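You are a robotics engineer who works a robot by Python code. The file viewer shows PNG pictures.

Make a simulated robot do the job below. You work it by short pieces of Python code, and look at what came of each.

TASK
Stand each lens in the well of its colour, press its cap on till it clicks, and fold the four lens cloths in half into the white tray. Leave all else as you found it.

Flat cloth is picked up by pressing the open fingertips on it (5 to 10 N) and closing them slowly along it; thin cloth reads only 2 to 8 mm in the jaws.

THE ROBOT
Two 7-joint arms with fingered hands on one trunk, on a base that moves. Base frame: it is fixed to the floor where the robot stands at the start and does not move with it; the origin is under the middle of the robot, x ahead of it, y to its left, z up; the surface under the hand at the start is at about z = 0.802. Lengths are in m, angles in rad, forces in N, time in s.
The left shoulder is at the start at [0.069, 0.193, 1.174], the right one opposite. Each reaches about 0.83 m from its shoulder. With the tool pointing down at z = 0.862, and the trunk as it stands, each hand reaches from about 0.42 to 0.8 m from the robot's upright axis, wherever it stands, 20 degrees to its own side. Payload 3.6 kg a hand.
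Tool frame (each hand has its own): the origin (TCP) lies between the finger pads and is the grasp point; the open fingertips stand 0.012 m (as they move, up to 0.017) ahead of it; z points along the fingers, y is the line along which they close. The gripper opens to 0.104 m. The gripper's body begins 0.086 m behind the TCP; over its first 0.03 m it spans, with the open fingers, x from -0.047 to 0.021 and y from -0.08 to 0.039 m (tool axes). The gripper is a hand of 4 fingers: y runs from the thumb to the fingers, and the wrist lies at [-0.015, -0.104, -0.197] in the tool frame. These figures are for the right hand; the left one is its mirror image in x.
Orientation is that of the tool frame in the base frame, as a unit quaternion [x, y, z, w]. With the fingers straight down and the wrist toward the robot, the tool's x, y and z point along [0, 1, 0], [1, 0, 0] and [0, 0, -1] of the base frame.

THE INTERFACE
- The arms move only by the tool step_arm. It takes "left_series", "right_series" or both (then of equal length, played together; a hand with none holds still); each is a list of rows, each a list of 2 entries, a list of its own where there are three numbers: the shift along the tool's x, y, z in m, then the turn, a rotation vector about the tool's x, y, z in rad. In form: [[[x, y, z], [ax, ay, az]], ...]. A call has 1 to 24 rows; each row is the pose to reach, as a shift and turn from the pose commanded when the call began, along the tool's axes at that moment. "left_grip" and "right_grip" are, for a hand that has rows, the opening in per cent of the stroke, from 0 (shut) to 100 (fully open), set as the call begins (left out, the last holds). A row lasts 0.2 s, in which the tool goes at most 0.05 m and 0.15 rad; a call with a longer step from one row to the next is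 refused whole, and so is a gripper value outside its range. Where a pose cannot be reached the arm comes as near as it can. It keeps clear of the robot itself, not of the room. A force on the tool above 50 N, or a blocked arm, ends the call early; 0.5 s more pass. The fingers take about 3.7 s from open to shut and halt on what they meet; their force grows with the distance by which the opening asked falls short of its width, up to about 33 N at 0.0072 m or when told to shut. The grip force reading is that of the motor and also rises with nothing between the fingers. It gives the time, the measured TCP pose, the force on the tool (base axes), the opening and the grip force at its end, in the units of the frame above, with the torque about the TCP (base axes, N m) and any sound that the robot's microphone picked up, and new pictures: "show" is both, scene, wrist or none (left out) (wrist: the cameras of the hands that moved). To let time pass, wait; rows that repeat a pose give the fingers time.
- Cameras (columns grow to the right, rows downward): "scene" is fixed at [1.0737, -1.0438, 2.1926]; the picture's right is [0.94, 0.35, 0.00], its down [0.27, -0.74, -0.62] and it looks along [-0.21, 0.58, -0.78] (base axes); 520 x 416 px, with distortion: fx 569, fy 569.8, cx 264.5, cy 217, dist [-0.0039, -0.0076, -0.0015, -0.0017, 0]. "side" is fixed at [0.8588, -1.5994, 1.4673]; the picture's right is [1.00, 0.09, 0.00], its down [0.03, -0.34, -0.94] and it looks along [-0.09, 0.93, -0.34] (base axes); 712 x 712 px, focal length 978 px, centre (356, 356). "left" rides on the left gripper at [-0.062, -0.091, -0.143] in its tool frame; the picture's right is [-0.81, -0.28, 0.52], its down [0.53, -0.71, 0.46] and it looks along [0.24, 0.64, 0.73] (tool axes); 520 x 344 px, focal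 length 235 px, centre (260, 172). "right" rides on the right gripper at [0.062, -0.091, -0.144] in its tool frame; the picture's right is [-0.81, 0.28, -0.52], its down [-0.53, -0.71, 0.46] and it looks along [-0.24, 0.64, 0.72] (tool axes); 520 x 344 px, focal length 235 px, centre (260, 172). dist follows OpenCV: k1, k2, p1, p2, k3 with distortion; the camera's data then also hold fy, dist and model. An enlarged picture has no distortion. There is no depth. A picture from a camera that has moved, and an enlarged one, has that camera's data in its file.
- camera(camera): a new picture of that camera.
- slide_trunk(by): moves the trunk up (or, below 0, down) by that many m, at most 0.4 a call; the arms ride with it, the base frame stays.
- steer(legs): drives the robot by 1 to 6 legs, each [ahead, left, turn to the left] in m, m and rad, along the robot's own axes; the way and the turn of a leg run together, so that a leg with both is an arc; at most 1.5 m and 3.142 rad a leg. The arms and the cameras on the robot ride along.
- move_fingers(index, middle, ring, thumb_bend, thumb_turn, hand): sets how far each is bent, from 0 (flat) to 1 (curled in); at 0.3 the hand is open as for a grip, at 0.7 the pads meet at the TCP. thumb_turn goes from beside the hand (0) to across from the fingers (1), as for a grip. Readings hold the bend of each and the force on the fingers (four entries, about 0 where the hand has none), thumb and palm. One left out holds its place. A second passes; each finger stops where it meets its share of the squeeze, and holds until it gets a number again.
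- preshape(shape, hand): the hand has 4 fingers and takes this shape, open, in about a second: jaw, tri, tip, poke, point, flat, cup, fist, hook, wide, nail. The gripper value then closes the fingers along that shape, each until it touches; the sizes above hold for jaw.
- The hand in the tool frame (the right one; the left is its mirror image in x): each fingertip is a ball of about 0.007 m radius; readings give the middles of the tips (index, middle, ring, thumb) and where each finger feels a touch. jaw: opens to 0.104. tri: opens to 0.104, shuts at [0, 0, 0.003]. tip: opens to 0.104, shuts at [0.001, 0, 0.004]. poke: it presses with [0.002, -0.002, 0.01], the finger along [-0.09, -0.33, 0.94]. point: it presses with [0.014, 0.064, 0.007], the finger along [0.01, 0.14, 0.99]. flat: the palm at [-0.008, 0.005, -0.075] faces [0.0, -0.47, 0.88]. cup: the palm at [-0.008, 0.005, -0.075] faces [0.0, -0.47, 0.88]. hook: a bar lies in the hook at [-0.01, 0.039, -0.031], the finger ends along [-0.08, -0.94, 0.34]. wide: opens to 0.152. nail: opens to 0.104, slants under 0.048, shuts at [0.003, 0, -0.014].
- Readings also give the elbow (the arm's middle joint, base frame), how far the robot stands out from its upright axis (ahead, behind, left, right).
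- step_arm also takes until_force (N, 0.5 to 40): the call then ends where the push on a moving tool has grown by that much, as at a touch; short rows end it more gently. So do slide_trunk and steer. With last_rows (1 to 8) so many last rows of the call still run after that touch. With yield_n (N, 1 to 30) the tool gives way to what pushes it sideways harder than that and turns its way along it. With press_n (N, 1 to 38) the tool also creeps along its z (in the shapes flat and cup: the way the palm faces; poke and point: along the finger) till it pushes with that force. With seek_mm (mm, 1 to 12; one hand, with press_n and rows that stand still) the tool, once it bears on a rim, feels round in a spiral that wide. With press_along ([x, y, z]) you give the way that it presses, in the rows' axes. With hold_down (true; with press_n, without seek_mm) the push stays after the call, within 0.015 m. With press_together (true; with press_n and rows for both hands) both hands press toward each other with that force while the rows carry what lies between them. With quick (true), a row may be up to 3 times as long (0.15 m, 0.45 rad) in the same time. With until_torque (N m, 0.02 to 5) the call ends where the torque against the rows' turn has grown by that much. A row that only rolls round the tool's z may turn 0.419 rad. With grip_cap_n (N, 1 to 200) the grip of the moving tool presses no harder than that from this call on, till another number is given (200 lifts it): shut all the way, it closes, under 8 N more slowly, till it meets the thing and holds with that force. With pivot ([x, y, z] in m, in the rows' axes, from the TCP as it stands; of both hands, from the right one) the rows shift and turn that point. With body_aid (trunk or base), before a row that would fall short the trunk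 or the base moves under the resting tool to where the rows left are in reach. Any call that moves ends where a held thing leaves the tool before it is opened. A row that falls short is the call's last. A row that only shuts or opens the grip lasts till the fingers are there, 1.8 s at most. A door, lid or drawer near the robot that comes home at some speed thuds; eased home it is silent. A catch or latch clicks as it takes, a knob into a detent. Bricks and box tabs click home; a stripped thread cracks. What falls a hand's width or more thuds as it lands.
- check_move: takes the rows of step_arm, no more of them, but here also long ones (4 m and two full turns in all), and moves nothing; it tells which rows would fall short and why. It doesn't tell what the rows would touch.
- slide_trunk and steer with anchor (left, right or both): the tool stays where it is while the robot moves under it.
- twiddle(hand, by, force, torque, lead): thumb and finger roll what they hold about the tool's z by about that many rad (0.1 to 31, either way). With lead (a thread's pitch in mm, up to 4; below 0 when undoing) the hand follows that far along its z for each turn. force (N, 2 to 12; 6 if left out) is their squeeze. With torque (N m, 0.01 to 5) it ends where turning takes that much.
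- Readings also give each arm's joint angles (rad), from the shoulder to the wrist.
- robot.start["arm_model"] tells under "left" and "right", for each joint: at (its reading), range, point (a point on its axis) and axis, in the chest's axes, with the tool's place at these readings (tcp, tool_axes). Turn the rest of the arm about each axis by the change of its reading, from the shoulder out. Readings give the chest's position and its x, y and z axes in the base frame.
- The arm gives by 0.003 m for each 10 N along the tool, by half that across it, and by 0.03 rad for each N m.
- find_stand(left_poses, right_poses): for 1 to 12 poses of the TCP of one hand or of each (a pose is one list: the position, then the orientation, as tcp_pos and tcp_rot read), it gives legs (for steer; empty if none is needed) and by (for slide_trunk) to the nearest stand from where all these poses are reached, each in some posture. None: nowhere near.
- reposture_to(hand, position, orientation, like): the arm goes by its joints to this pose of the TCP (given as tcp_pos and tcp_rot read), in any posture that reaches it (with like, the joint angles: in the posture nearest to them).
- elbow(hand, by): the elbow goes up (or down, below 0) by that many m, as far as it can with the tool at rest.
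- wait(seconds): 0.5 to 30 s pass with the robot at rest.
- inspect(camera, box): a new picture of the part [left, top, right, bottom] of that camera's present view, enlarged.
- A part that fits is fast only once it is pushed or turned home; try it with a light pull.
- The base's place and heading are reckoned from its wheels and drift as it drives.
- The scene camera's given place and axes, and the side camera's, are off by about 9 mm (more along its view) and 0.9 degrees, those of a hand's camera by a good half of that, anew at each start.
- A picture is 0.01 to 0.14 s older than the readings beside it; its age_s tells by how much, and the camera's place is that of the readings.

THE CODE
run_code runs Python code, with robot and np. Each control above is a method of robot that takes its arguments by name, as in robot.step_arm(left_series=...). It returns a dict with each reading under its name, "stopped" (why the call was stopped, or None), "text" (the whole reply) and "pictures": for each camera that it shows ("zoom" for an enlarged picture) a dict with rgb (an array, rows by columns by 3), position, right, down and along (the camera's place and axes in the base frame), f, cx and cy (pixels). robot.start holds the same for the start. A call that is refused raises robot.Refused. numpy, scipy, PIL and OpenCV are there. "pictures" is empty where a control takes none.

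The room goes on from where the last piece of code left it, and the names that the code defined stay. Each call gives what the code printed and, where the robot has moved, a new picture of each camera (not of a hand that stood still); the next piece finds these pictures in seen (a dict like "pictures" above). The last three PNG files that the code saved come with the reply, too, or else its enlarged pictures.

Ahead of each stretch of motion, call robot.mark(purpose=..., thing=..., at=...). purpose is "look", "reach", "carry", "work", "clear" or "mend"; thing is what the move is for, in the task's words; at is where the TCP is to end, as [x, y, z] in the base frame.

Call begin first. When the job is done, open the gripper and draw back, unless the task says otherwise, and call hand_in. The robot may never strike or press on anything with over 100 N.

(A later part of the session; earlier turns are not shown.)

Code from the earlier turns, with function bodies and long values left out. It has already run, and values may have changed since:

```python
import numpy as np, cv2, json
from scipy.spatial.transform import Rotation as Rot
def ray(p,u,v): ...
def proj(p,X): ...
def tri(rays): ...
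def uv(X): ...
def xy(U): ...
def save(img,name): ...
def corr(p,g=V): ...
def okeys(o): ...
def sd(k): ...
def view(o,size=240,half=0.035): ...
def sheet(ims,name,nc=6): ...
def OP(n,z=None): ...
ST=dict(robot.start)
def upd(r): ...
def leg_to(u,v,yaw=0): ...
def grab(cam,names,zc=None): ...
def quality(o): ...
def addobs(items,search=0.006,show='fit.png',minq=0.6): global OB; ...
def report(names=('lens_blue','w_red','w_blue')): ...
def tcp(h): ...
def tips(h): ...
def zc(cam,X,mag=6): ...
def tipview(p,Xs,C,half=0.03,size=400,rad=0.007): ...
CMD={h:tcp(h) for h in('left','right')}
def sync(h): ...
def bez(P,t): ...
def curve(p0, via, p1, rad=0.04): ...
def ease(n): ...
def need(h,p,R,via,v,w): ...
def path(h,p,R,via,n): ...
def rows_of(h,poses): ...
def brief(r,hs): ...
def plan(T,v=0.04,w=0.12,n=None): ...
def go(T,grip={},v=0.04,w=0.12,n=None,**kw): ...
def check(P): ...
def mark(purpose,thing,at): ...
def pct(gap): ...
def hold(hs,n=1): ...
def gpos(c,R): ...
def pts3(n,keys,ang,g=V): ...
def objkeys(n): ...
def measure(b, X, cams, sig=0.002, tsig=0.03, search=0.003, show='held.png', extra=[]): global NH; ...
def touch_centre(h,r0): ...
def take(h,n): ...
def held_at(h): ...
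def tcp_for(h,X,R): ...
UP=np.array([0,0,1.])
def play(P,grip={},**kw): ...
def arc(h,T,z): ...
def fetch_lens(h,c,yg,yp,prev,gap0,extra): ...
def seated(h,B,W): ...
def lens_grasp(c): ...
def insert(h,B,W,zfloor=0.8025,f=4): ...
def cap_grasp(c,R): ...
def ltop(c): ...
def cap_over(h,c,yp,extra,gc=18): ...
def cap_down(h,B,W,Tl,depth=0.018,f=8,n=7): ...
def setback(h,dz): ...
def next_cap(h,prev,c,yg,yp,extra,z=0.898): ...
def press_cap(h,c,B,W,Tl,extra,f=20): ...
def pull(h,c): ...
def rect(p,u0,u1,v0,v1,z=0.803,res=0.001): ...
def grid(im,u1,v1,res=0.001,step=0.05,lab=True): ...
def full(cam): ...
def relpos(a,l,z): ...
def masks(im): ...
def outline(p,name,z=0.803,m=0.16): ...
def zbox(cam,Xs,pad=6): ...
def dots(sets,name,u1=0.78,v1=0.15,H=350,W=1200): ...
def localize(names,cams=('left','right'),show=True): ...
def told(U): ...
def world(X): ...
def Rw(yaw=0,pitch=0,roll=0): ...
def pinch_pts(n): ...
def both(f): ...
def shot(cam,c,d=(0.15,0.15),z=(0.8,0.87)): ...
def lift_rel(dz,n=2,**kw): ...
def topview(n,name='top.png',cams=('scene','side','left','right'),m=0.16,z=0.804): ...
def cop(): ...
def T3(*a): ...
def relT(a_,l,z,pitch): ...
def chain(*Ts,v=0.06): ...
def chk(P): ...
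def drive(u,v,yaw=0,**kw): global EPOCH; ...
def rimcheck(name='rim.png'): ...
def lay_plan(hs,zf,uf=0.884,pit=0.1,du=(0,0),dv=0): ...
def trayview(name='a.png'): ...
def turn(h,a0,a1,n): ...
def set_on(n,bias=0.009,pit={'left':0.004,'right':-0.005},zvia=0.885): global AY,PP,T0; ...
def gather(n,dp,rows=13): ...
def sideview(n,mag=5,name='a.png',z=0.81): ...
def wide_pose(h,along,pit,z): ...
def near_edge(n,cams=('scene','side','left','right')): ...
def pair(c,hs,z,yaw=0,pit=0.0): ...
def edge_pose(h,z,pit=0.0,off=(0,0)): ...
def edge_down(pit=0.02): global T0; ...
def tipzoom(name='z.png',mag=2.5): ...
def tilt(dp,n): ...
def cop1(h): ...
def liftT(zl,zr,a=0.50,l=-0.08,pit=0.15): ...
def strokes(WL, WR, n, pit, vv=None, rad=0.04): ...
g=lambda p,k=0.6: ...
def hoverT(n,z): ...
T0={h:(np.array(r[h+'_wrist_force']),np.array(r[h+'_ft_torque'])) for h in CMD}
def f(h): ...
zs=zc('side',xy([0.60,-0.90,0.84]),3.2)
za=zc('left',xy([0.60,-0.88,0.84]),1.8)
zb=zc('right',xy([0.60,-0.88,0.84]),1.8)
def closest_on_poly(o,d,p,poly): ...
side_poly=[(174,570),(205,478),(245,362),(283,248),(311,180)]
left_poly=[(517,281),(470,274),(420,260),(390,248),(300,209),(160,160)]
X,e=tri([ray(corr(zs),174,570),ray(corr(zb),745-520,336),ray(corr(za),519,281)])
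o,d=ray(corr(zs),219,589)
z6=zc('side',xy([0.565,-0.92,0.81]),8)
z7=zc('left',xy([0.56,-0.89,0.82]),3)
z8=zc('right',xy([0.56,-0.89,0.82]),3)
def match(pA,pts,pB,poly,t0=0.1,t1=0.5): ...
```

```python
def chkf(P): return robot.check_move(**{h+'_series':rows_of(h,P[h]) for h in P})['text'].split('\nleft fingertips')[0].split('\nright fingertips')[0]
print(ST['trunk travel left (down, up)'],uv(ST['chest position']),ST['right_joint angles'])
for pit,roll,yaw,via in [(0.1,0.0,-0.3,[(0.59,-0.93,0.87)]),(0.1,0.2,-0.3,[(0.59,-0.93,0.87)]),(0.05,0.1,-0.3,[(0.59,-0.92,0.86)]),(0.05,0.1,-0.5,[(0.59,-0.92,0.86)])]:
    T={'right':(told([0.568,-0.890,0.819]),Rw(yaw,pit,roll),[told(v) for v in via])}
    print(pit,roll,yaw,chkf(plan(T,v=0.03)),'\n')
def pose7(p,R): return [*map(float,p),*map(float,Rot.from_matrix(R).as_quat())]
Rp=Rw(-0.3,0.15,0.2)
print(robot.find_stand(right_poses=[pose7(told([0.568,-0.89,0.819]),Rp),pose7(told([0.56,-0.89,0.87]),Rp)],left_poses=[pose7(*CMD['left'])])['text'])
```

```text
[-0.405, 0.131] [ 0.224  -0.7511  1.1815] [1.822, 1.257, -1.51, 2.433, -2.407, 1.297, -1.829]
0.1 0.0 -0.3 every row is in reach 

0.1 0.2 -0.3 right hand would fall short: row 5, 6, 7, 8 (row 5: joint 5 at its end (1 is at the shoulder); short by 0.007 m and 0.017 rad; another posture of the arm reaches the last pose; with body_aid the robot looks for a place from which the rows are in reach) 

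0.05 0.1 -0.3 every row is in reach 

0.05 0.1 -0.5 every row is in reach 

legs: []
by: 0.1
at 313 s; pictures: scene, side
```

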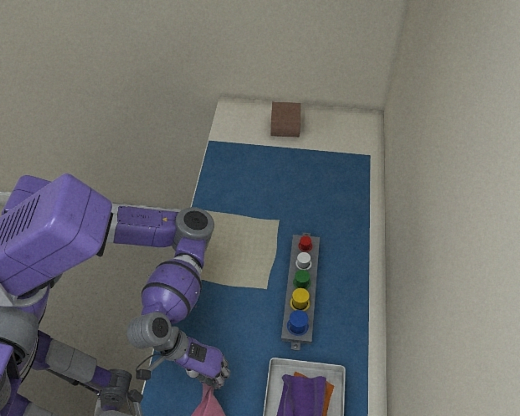

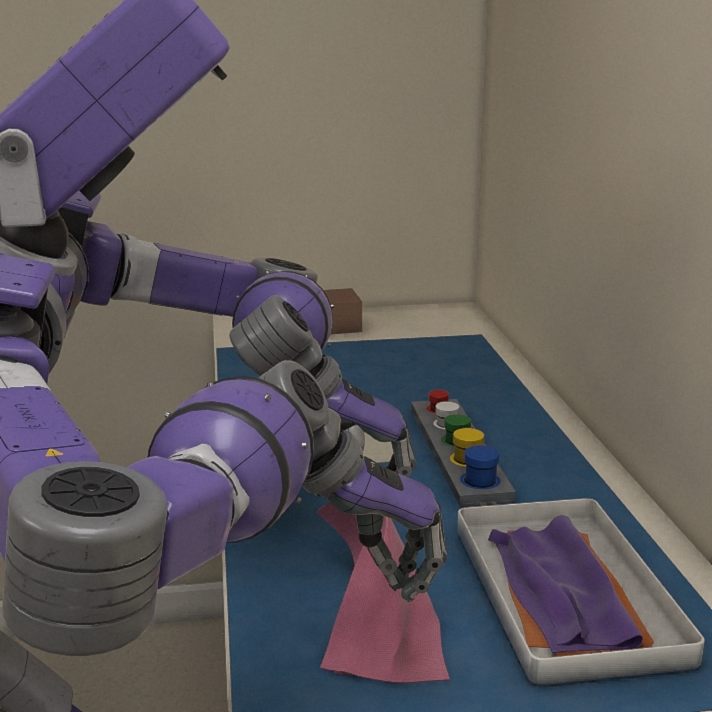

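```python
ok=None
for pit,roll,yaw,zv in [(0.1,0.05,-0.3,0.855),(0.1,0.0,-0.3,0.855),(0.1,0.0,-0.3,0.845),(0.07,0.0,-0.35,0.845),(0.05,0.0,-0.4,0.845)]:
    T={'right':(told([0.567,-0.889,0.821]),Rw(yaw,pit,roll),[told([0.568,-0.896,zv])])}
    P=plan(T,n=10); t=chkf(P); print(pit,roll,yaw,zv,t[:120])
    if 'every row' in t: ok=P; break
assert ok
mark('mend','pink cloth',ok['right'][-1][0])
r=play(ok,{'right':pct(0.046)})
print([np.round(uv(world(t)),4).tolist() for t in tips('right')])
z6=zc('side',xy([0.575,-0.89,0.825]),5); save(g(z6,0.8),'a.png')
z7=zc('left',xy([0.56,-0.89,0.82]),3); z8=zc('right',xy([0.56,-0.89,0.82]),2.5); sheet([g(z7,0.8),g(z8,0.8)],'z.png',2)
```

```text
0.1 0.05 -0.3 0.855 every row is in reach
t 315.6 stopped: None
  right uv [ 0.5674 -0.8984  0.8211] err [-0.6 -0.4  0.1] rot 0.003 F [-0.1, -0.4, 0.1] gap 0.0459 grip 0.0 ff [0.0, 0.1, 0.0, 0.1, 0.0, 0.0] elbow [ 0.4676 -1.1516  1.114 ]
  >> ["right joints allow a turn about the tool's z of: [0.698, 0.0]"]
[[0.5971, -0.8923, 0.8204], [0.5911, -0.9087, 0.8199], [0.5879, -0.9243, 0.8227], [0.5367, -0.8802, 0.8154]]
at 316 s; pictures: scene, right, side, a.png, z.png
```

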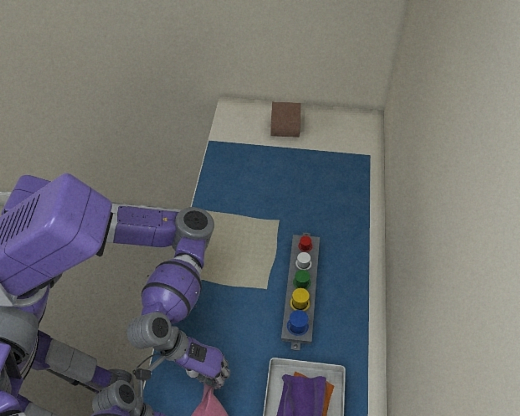

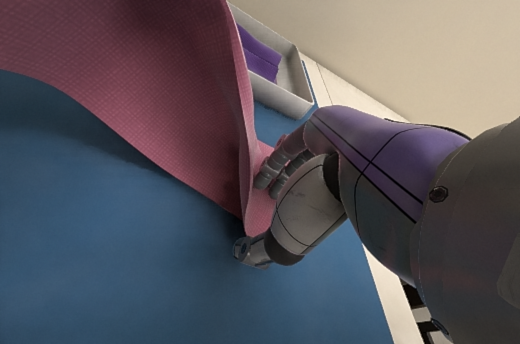

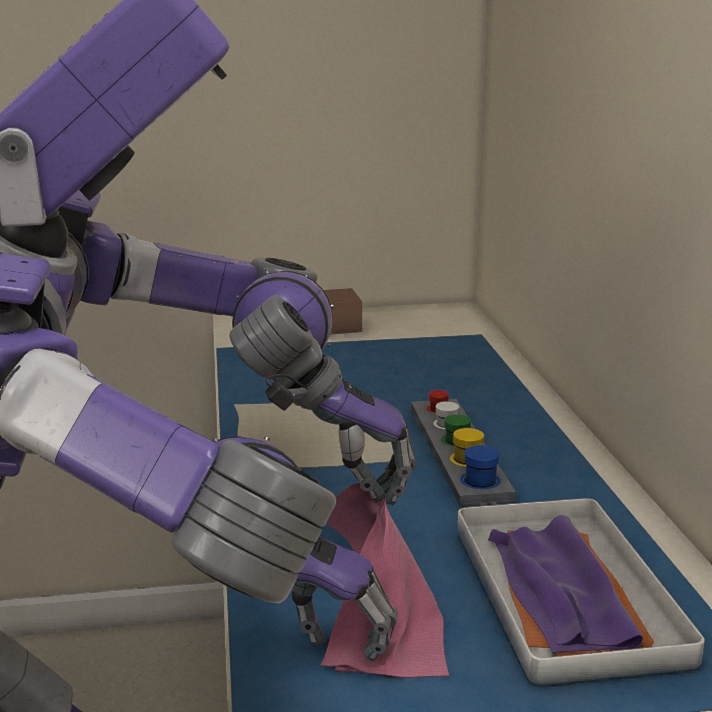

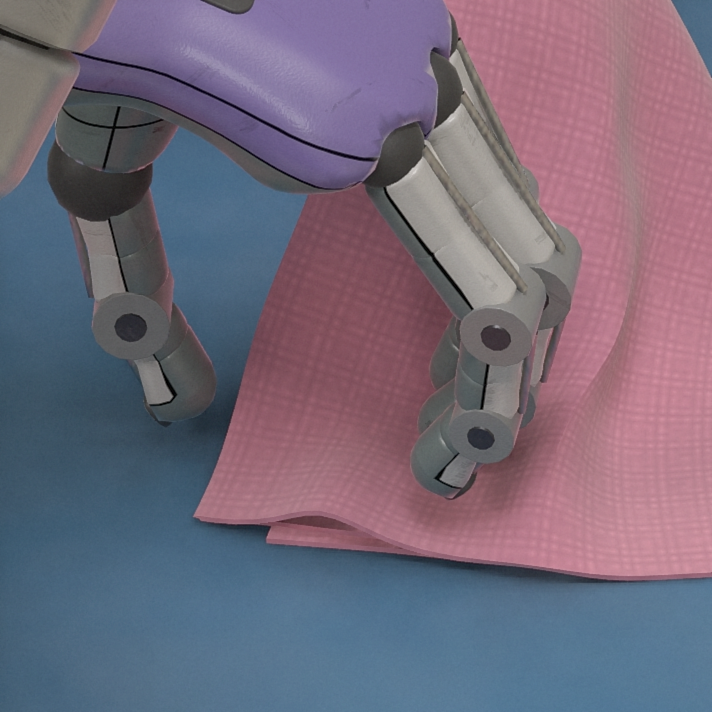

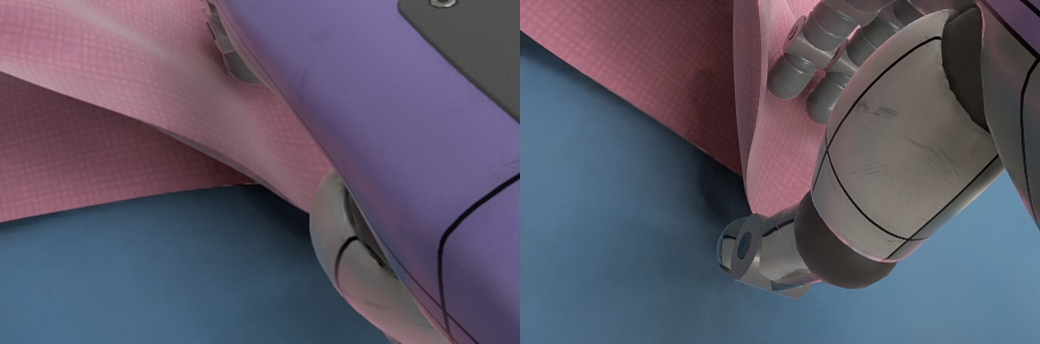

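```python
match(z7,[(290,202),(260,184),(230,168),(200,152)],z6,[(196,517),(212,482),(226,442),(240,385),(265,305),(305,200)],0.15,0.45)
p_,R_=CMD['right']
r=play({'right':[(p_-UP*0.002*min(1,(i+1)/3),R_) for i in range(10)]},{'right':0},grip_cap_n=18)
print(ST['right_fingertips'])
z6=zc('side',xy([0.575,-0.89,0.825]),6); save(g(z6,0.8),'a.png')
z7=zc('left',xy([0.56,-0.89,0.82]),3); z8=zc('right',xy([0.56,-0.89,0.82]),3); sheet([g(z7,0.8),g(z8,0.7)],'z.png',2)
```

```text
(290, 202) [ 0.5575 -0.8731  0.8283] 0.1
(260, 184) [ 0.5623 -0.869   0.8377] 0.0
(230, 168) [ 0.5669 -0.8647  0.8461] 0.1
(200, 152) [ 0.5732 -0.8614  0.8472] 24.9
t 320.4 stopped: None
  right uv [ 0.5684 -0.8983  0.8216] err [ 0.3 -0.1  2.6] rot 0.004 F [0.3, -0.7, 4.3] gap 0.0 grip 18.1 ff [0.1, 0.0, 0.0, 0.1, 0.0, 0.0] elbow [ 0.4701 -1.1502  1.117 ]
  >> ['left_mean force: [-0.23, 0.25, -0.3]', 'right_mean force: [0.31, -0.74, 4.44]', "right joints allow a turn about the tool's z of: [0.873, 0.0]"]
[[0.0042, 0.0052, 0.0042], [-0.0106, 0.0041, 0.0065], [-0.0282, 0.0004, 0.0001], [-0.0002, -0.009, 0.0041]]
at 320 s; pictures: scene, right, side, a.png, z.png
```

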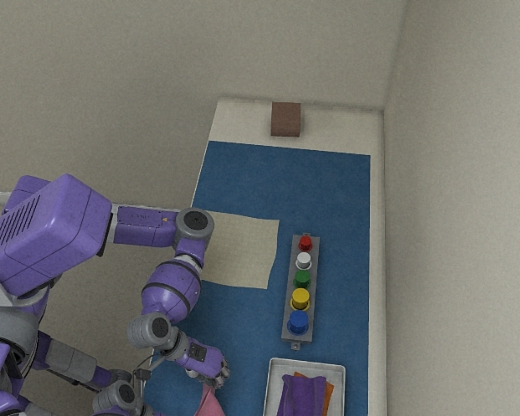

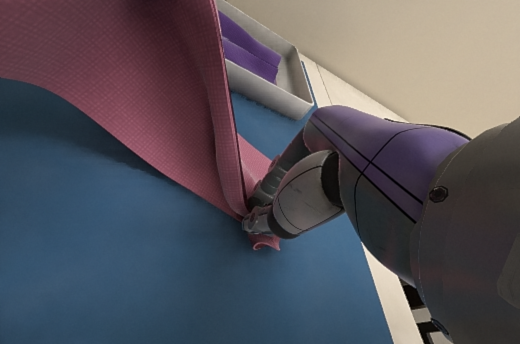

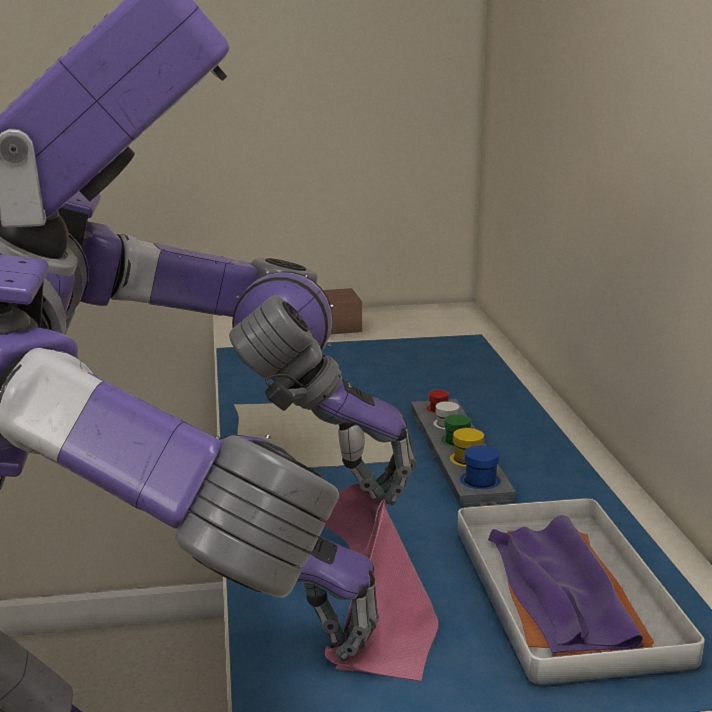

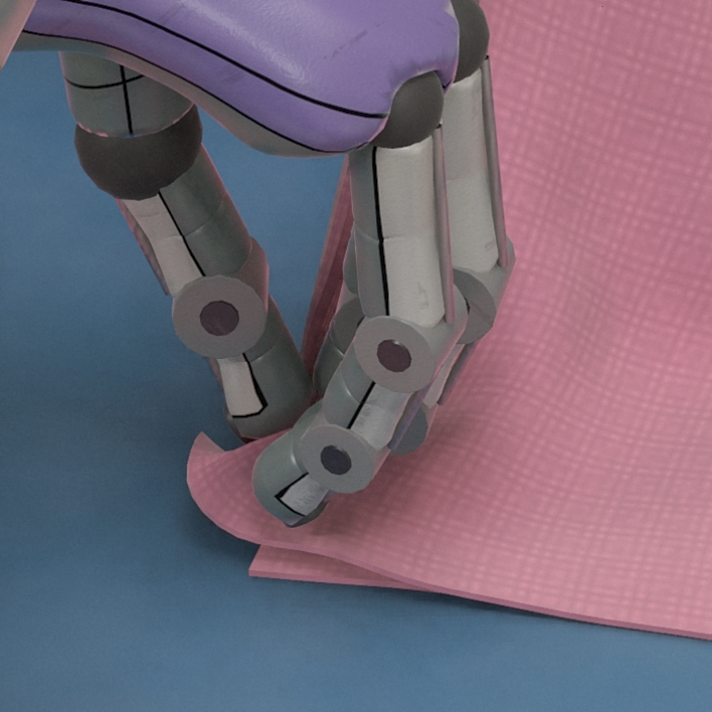

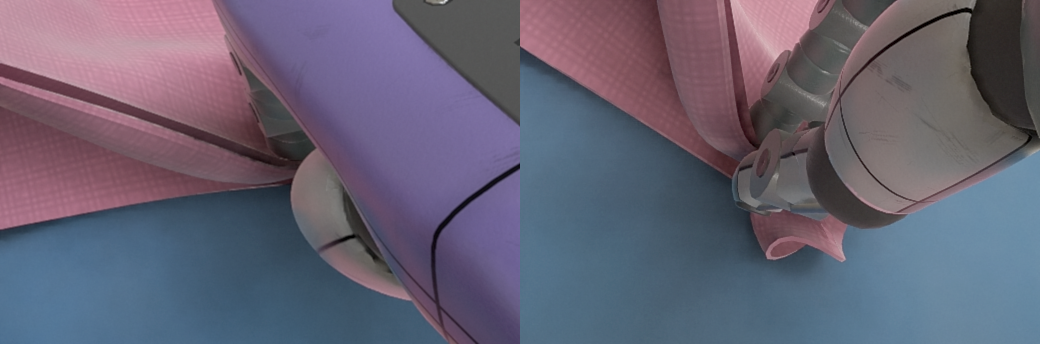

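```python
p_,R_=CMD['right']
mark('mend','pink cloth',p_-UP*0.002)
tgt=told([0.5655,-0.8865,0.8175])
r=play({'right':[(p_+UP*0.003,R_),(p_+UP*0.004,R_),(p_+UP*0.004,R_),((p_+tgt)/2+UP*0.002,R_),(tgt,R_),(tgt,R_)]},{'right':pct(0.030)})
print([np.round(uv(world(t)),4).tolist() for t in tips('right')])
z6=zc('side',xy([0.575,-0.89,0.825]),6); save(g(z6,0.8),'a.png')
z7=zc('left',xy([0.56,-0.89,0.82]),3); z8=zc('right',xy([0.56,-0.89,0.82]),3); sheet([g(z7,0.8),g(z8,0.7)],'z.png',2)
```

```text
t 321.9 stopped: None
  right uv [ 0.5663 -0.8959  0.8174] err [-0.2 -0.4 -0.1] rot 0.003 F [0.6, -0.3, -0.1] gap 0.031 grip 0.0 ff [0.0, 0.0, 0.0, 0.0, 0.1, 0.1] elbow [ 0.4718 -1.1475  1.114 ]
  >> ["right joints allow a turn about the tool's z of: [0.873, 0.0]"]
[[0.5885, -0.8878, 0.8159], [0.5835, -0.904, 0.8149], [0.5776, -0.9197, 0.8174], [0.5435, -0.8799, 0.8111]]
at 322 s; pictures: scene, right, side, a.png, z.png
```

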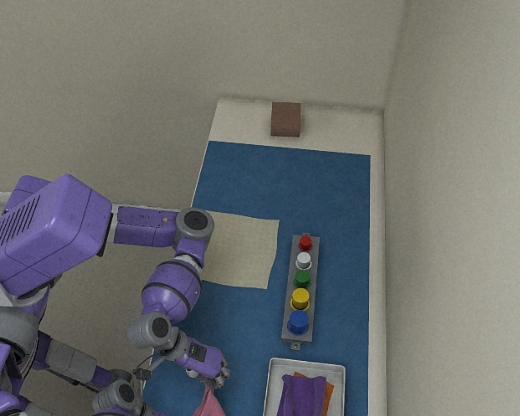

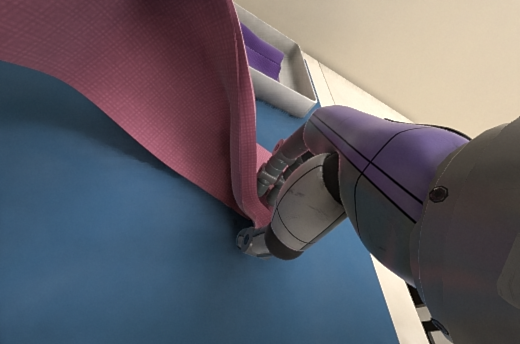

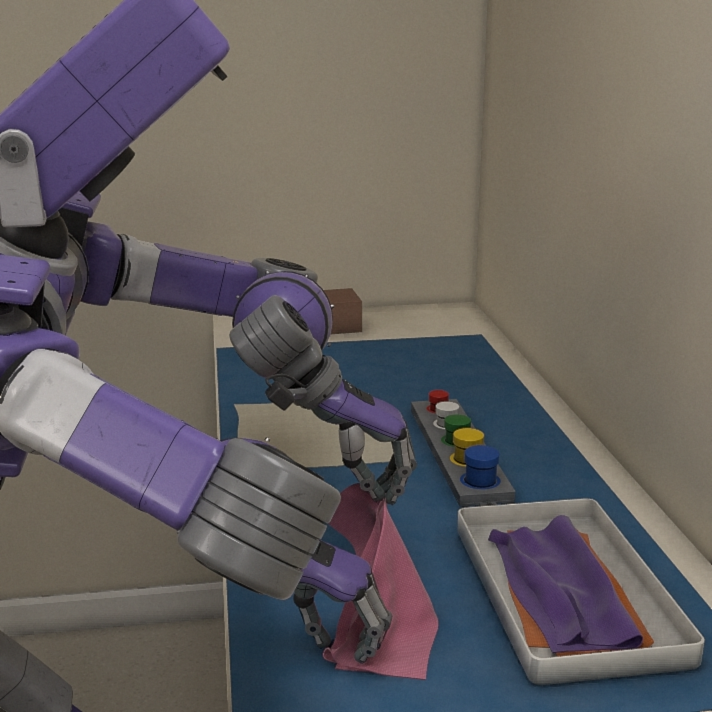

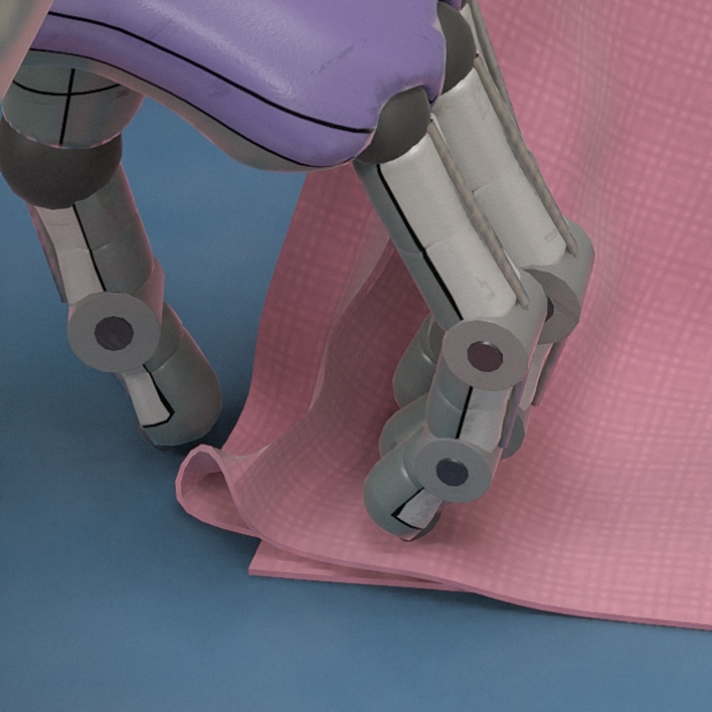

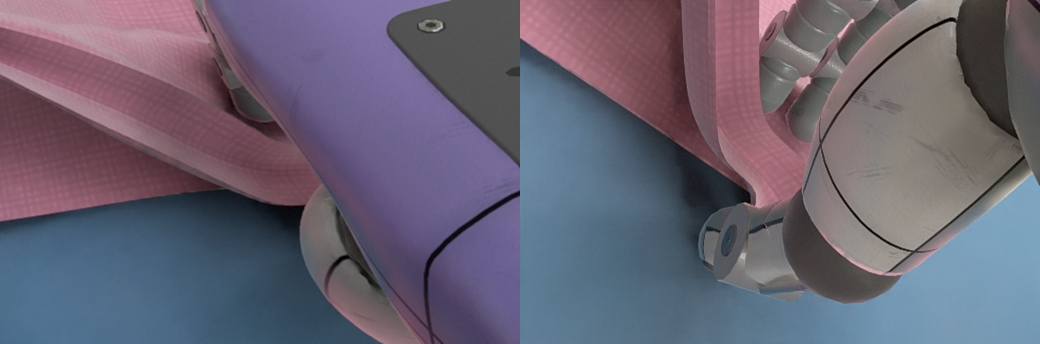

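```python
sp=[(222,445),(240,410),(255,360),(262,315),(285,240),(305,175)]
print('right vs side'); match(z8,[(232,203),(226,188),(202,168),(180,135),(168,90),(161,40)],z6,sp,0.1,0.3)
print('left vs side'); match(z7,[(300,204),(270,203),(240,193),(200,173),(150,147),(100,122)],z6,sp,0.15,0.45)
print('2nd ridge'); match(z8,[(262,165),(245,140),(240,100),(239,50)],z6,[(262,455),(310,410),(322,360),(345,310),(390,240)],0.1,0.3)
X,e=tri([ray(corr(z6),249,573),(lambda o,d:(o+d*(0.8035-o[2])/d[2],np.array([1.,0,0])))(*ray(corr(z6),249,573))]); print('under corner',uv(X))
```

```text
right vs side
(232, 203) [ 0.5538 -0.8864  0.8118] 0.0
(226, 188) [ 0.5559 -0.883   0.8148] 0.1
(202, 168) [ 0.5588 -0.875   0.8167] 0.1
(180, 135) [ 0.5625 -0.8657  0.823 ] 0.1
(168, 90) [ 0.5677 -0.8578  0.8324] 0.2
(161, 40) [ 0.5746 -0.8517  0.8408] 25.0
left vs side
(300, 204) [ 0.5583 -0.8766  0.8161] 0.1
(270, 203) [ 0.5607 -0.87    0.8213] 0.0
(240, 193) [ 0.5645 -0.8647  0.8288] 0.0
(200, 173) [ 0.5701 -0.8585  0.8418] 0.1
(150, 147) [ 0.5819 -0.8523  0.8414] 61.7
(100, 122) [ 0.5943 -0.8453  0.8417] 129.1
2nd ridge
(262, 165) [ 0.5648 -0.8937  0.8157] 0.2
(245, 140) [ 0.5687 -0.8865  0.8193] 0.1
(240, 100) [ 0.5745 -0.8802  0.8279] 0.1
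(239, 50) [ 0.5828 -0.875   0.837 ] 0.2
under corner [ 0.5516 -0.9197  0.8035]
at 322 s; pictures: none, as the robot has not moved
```

```python
p_,R_=CMD['right']; T0['right']=(np.array(ST['right_wrist_force']),np.array(ST['right_ft_torque']))
q=p_+R_[:,0]*0.005; q[2]=p_[2]-0.0005; R2=R_@Rot.from_rotvec([0.025,0,0]).as_matrix()
P={'right':[((p_+q)/2,R2)]+[(q,R2)]*4}; print(chkf(P))
r=play(P,press_n=6); cop1('right')
r=play(hold(['right'],8),{'right':0},press_n=7,grip_cap_n=18); cop1('right')
print(ST['right_fingertips'])
z6=zc('side',xy([0.575,-0.89,0.825]),6); save(g(z6,0.8),'a.png')
z7=zc('left',xy([0.56,-0.89,0.82]),3); z8=zc('right',xy([0.56,-0.89,0.82]),3); sheet([g(z7,0.8),g(z8,0.7)],'z.png',2)
```

```text
every row is in reach
t 323.4 stopped: None
  right uv [ 0.5682 -0.8916  0.8158] err [ 0.2 -0.8 -0. ] rot 0.005 F [-0.1, -3.1, 5.1] gap 0.0294 grip 0.0 ff [0.0, 0.1, 0.0, 0.0, 3.2, 0.0] elbow [ 0.4744 -1.1451  1.114 ]
  >> ['left_mean force: [-0.13, 0.7, -0.19]', 'right_mean force: [-0.72, -3.13, 6.77]', 'right_touch: [-, -, -, [0.0036, -0.0258, 0.0111]]', "right joints allow a turn about the tool's z of: [0.873, 0.0]"]
right F [-1.3506 -2.5507  5.2   ] cop ahead -0.004 left -0.007 tips z [0.8138 0.8128 0.8154 0.81  ] y [ 0.0223  0.0222  0.0215 -0.0233] ff [0.0, 0.1, 0.0, 0.0, 3.2, 0.0]
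t 326.9 stopped: None
  right uv [ 0.5699 -0.8904  0.816 ] err [1.6 0.8 0.2] rot 0.009 F [0.6, 0.6, 6.9] gap 0.0017 grip 17.8 ff [0.0, 0.1, 0.0, 0.1, 0.1, 0.0] elbow [ 0.4747 -1.1441  1.114 ]
  >> ['left_mean force: [-0.32, 0.02, -0.61]', 'right_mean force: [0.49, -0.81, 7.13]', "right joints allow a turn about the tool's z of: [0.873, 0.0]"]
right F [0.2157 0.8738 7.    ] cop ahead 0.024 left -0.003 tips z [0.8117 0.8145 0.8143 0.8141] y [ 0.0059  0.0112  0.0035 -0.0054] ff [0.0, 0.1, 0.0, 0.1, 0.1, 0.0]
[[0.0039, 0.0059, 0.005], [-0.0113, 0.0112, 0.0018], [-0.0285, 0.0035, 0.0005], [-0.0044, -0.0054, 0.0012]]
at 328 s; pictures: scene, right, side, a.png, z.png
```

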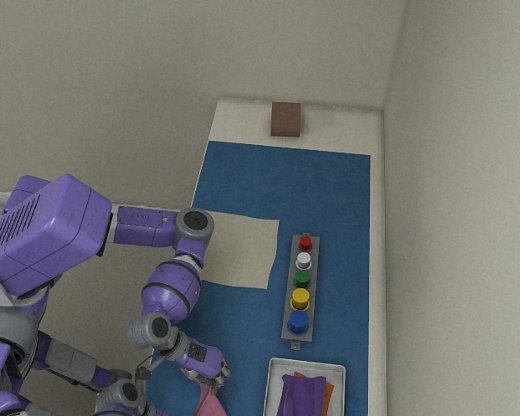

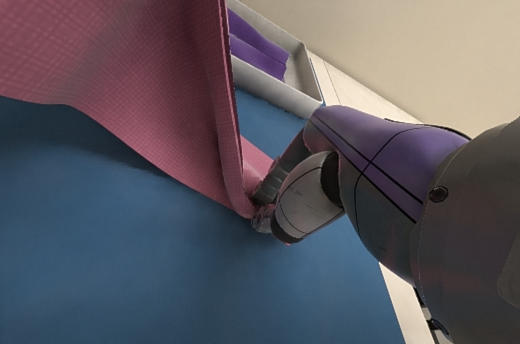

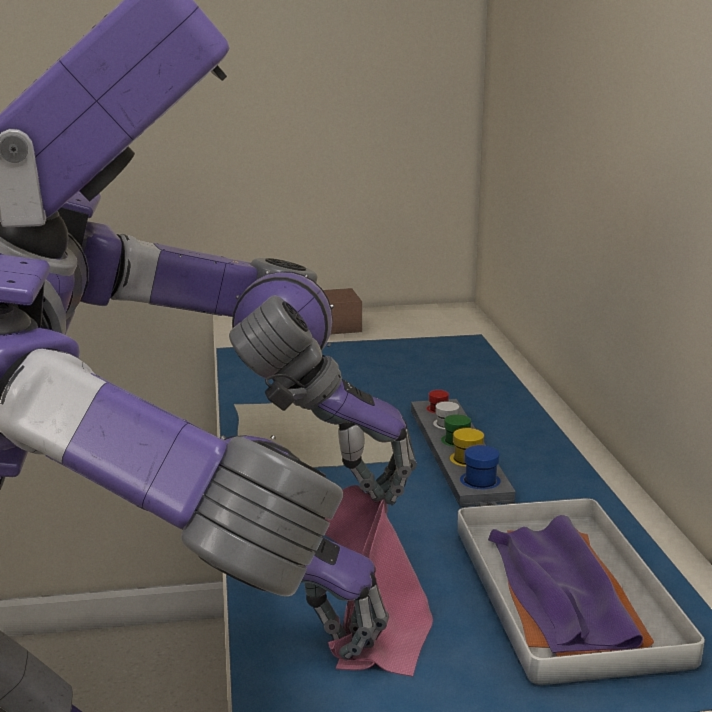

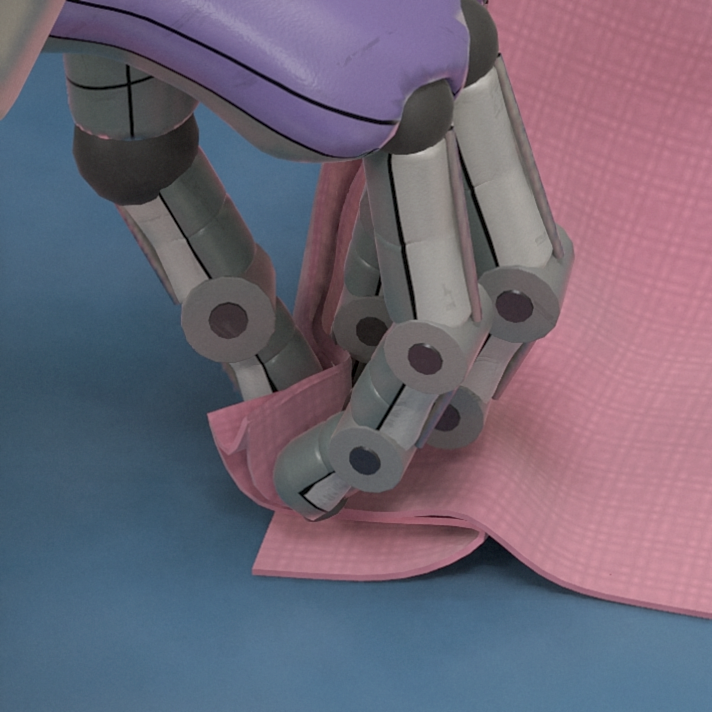

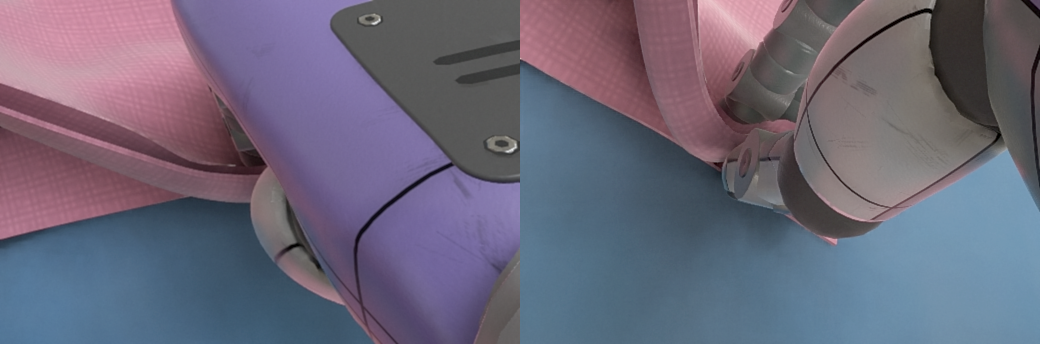

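```python
pl_=CMD['left'][0]; pr_,Rr_=CMD['right']
d0=pr_-pl_; r0=np.linalg.norm(d0); d1=told([0.617,-0.945,0.931])-told([0.617,-0.780,0.931]); print(r0)
R1=Rw(-0.04,0.06,0.06); rv=Rot.from_matrix(Rr_.T@R1).as_rotvec()
rows=[]
for s in ease(14):
    d=d0/r0*(1-s)+d1/0.165*s; d/=np.linalg.norm(d)
    rows.append((pl_+d*(r0*(1-s)+0.164*s)+UP*0.003*min(1,4*s),Rr_@Rot.from_rotvec(rv*s).as_matrix()))
P={'right':rows}; t=chkf(P); print(t); assert 'every row' in t
mark('mend','pink cloth',rows[-1][0])
r=play(P)
if r['stopped']: sync('right')
else: CMD['right']=(np.r_[CMD['right'][0][:2],tcp('right')[0][2]],CMD['right'][1])
print(ST['right_fingertips'])
zs=zc('side',xy([0.61,-0.90,0.88]),3.5); save(g(zs,0.8),'a.png')
tipzoom(mag=2)
```

```text
0.1619856952538337
every row is in reach
t 331.2 stopped: None
  right uv [ 0.6174 -0.9531  0.9306] err [-0.2 -0.2 -3.8] rot 0.006 F [0.2, -0.7, -0.4] gap 0.0017 grip 18.1 ff [0.1, 0.0, 0.0, 0.1, 0.0, 0.1] elbow [ 0.3774 -1.2251  1.195 ]
  >> ["right joints allow a turn about the tool's z of: [5.236, -0.698]"]
[[0.004, 0.006, 0.005], [-0.0113, 0.0112, 0.0018], [-0.0285, 0.0035, 0.0005], [-0.0044, -0.0054, 0.0012]]
at 332 s; pictures: scene, right, side, a.png, z.png
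```

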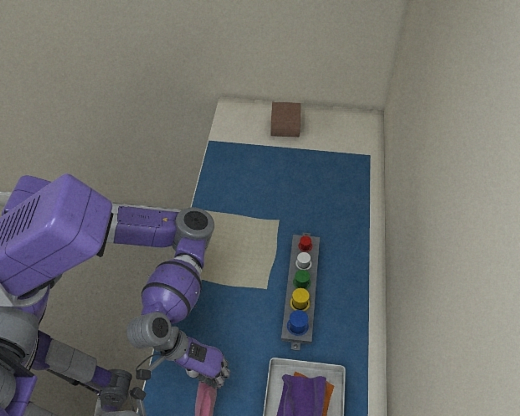

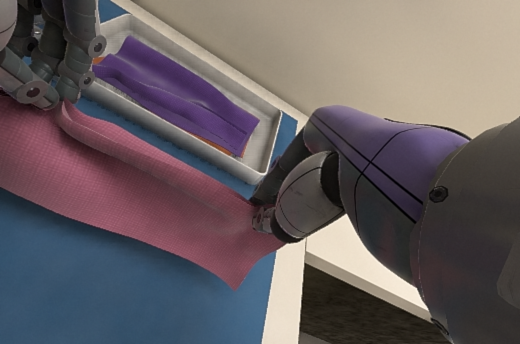

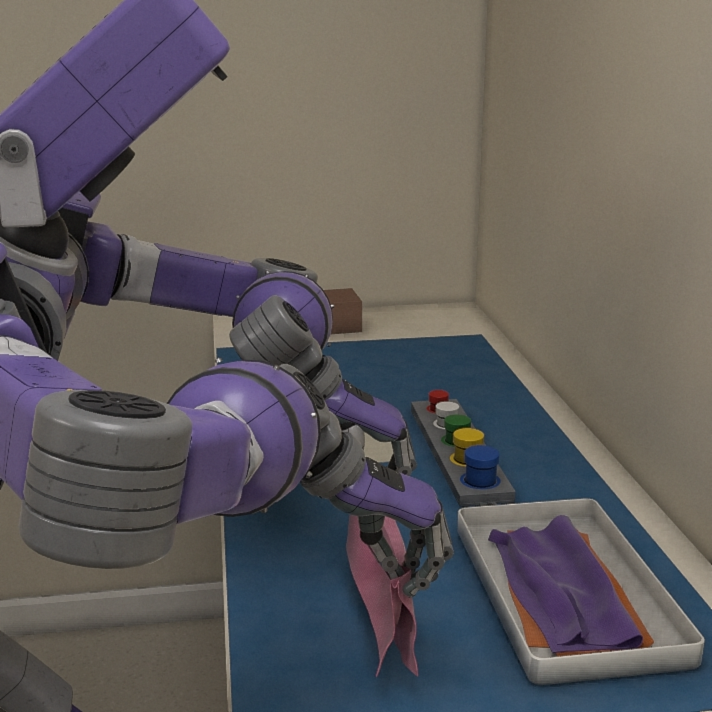

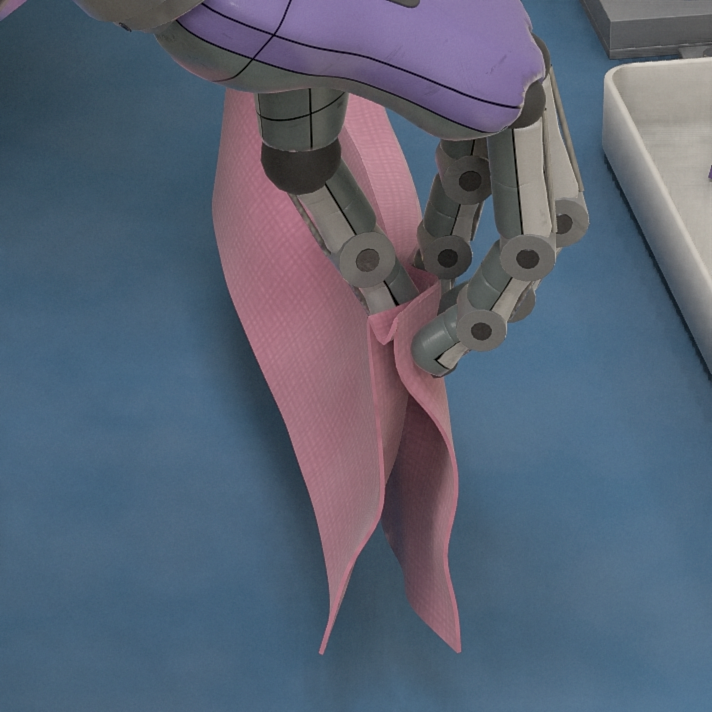

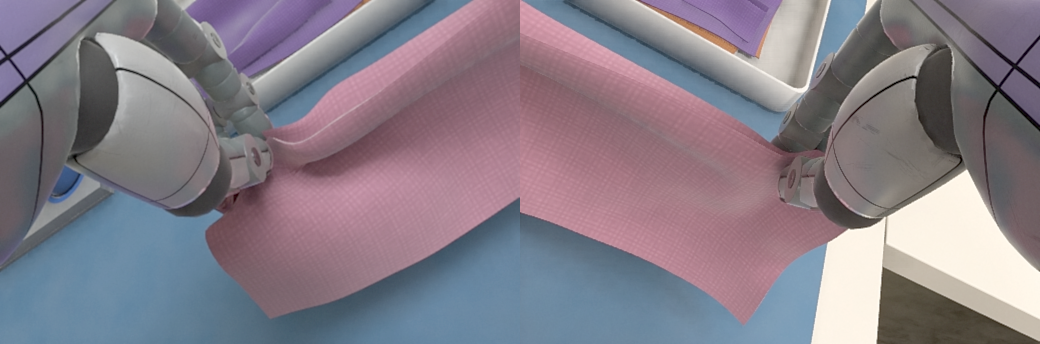

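```python
zl=zc('left',xy([0.59,-0.77,0.86]),2); zr=zc('right',xy([0.60,-0.95,0.86]),2); zt=zc('scene',xy([0.61,-0.77,0.88]),6); zs=zc('side',xy([0.61,-0.90,0.88]),3.5)
sheet([g(zl,0.8),g(zr,0.8),g(zt,0.8)[:344]],'z.png',3); save(g(zs,0.8),'a.png')
for h in CMD: print(h,uv(world(tcp(h)[0])))
```

```text
left [ 0.6164 -0.7795  0.9314]
right [ 0.6165 -0.9438  0.9306]
at 332 s; pictures: z.png, a.png
```

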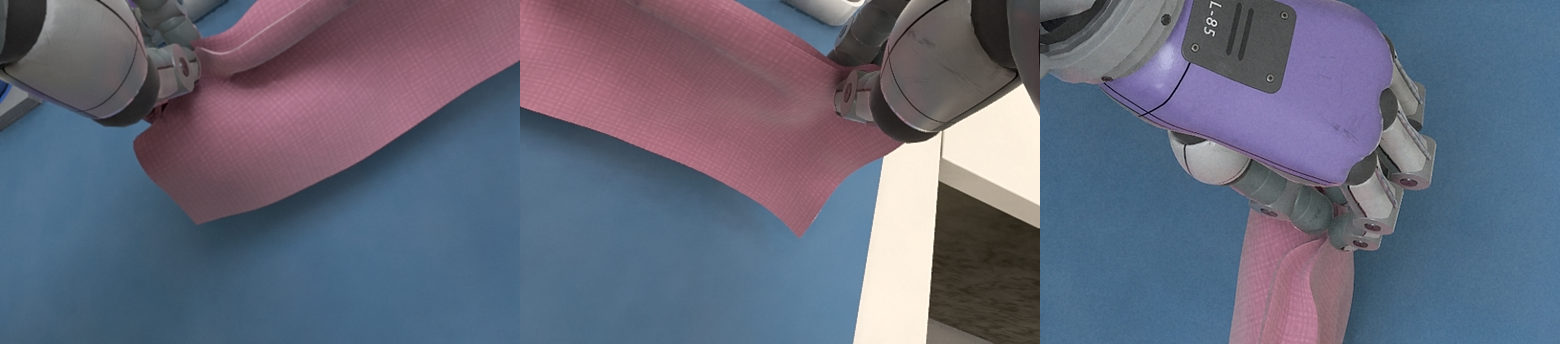

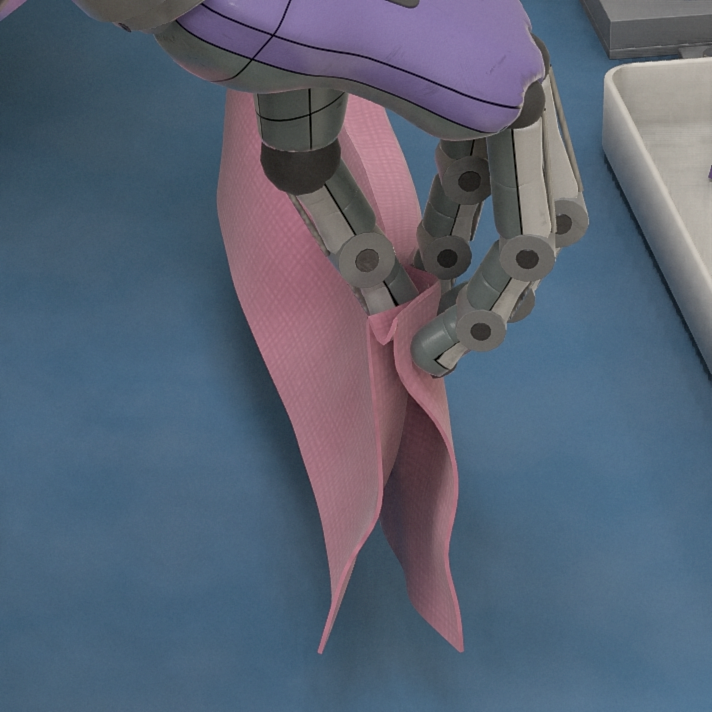

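```python
X,e=tri([ray(corr(zs),320,654),ray(corr(zr),801-520,237)]); print('near right corner',uv(X),e)
o,d=ray(corr(zl),196,223)
for z in (0.83,0.84,0.85): print('left near corner if z',z,uv(o+d*(z-o[2])/d[2]))
def strokes2(WL,WR,n,R1):
    A=np.array([np.r_[CMD['left'][0],CMD['right'][0]]]+[np.r_[told(a),told(b)] for a,b in zip(WL,WR)])
    d=np.r_[0,np.cumsum(np.maximum(np.linalg.norm(np.diff(A[:,:3],axis=0),axis=1),np.linalg.norm(np.diff(A[:,3:],axis=0),axis=1)))]
    from scipy.interpolate import PchipInterpolator
    f=PchipInterpolator(d,A,axis=0); out={h:[] for h in CMD}
    for s in ease(n):
        x=f(s*d[-1])
        for h,q in(('left',x[:3]),('right',x[3:])):
            R0=CMD[h][1]; rv=Rot.from_matrix(R0.T@R1[h]).as_rotvec(); out[h].append((q,R0@Rot.from_rotvec(rv*s).as_matrix()))
    return out
vl,vr=-0.728,-0.901
W=[(0.70,0.945),(0.765,0.935),(0.80,0.916),(0.84,0.882),(0.870,0.852),(0.882,0.837)]
for pit in (0.0,0.05,0.1):
    R1={'left':Rw(0,pit,0),'right':Rw(0,pit,0.03)}
    P=strokes2([(u,vl-(0.008 if u<0.71 else 0),z) for u,z in W],[(u,vr-(0.005 if u<0.71 else 0),z) for u,z in W],22,R1); print(pit,chkf(P)[:200])
```

```text
near right corner [ 0.5857 -0.9783  0.8349] [0.0002500787434714652, 0.00025007874347137294]
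left near corner if z 0.83 [ 0.6022 -0.7197  0.83  ]
left near corner if z 0.84 [ 0.5985 -0.7245  0.84  ]
left near corner if z 0.85 [ 0.5948 -0.7294  0.85  ]
0.0 every row is in reach
0.05 every row is in reach
0.1 every row is in reach
at 332 s; pictures: scene, side
```

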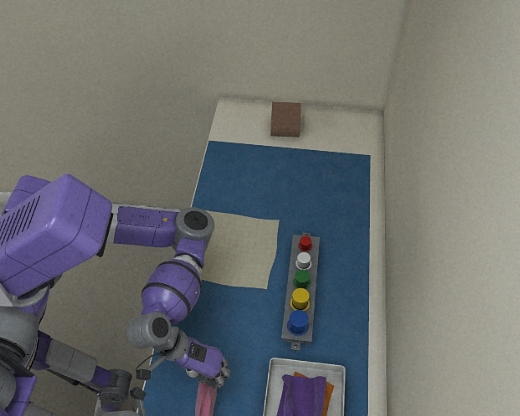

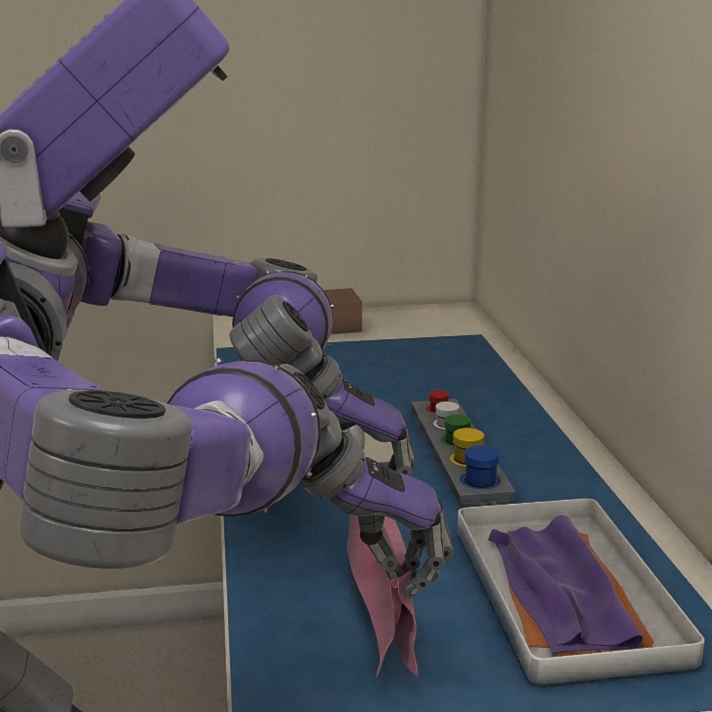

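```python
vl,vr=-0.741,-0.914
W=[(0.70,0.932),(0.765,0.924),(0.80,0.912),(0.84,0.880),(0.868,0.852),(0.880,0.837)]
R1={'left':Rw(0,0.0,0),'right':Rw(0,0.0,0.03)}
P=strokes2([(u,vl-(0.008 if u<0.71 else 0),z) for u,z in W],[(u,vr-(0.005 if u<0.71 else 0),z) for u,z in W],22,R1); t=chkf(P); print(t[:200]); assert 'every row' in t
mark('carry','pink cloth',P['right'][-1][0])
r=play(P)
trayview('a.png'); tipzoom(mag=1.8)
topview('tray',m=0.17,z=0.822,cams=('scene','side','left','right'))
```

```text
every row is in reach
t 336.8 stopped: None
  left uv [ 0.8812 -0.7521  0.8383] err [-0.2 -0.8  1.3] rot 0.003 F [0.0, -1.1, 0.5] gap 0.0086 grip 17.7 ff [0.0, 0.0, 0.0, 0.0, 0.1, 0.1] elbow [ 0.5411 -0.5744  1.079 ]
  right uv [ 0.8812 -0.9248  0.8377] err [ 0.4 -0.4  0.7] rot 0.006 F [-0.3, 1.0, -0.6] gap 0.0017 grip 17.9 ff [0.1, 0.0, 0.1, 0.0, 0.0, 0.0] elbow [ 0.5314 -1.0561  1.143 ]
  >> ["left joints allow a turn about the tool's z of: [0.698, -0.524]", "right joints allow a turn about the tool's z of: [1.047, -0.175]"]
at 337 s; pictures: scene, right, left, side, a.png, z.png, top.png
```

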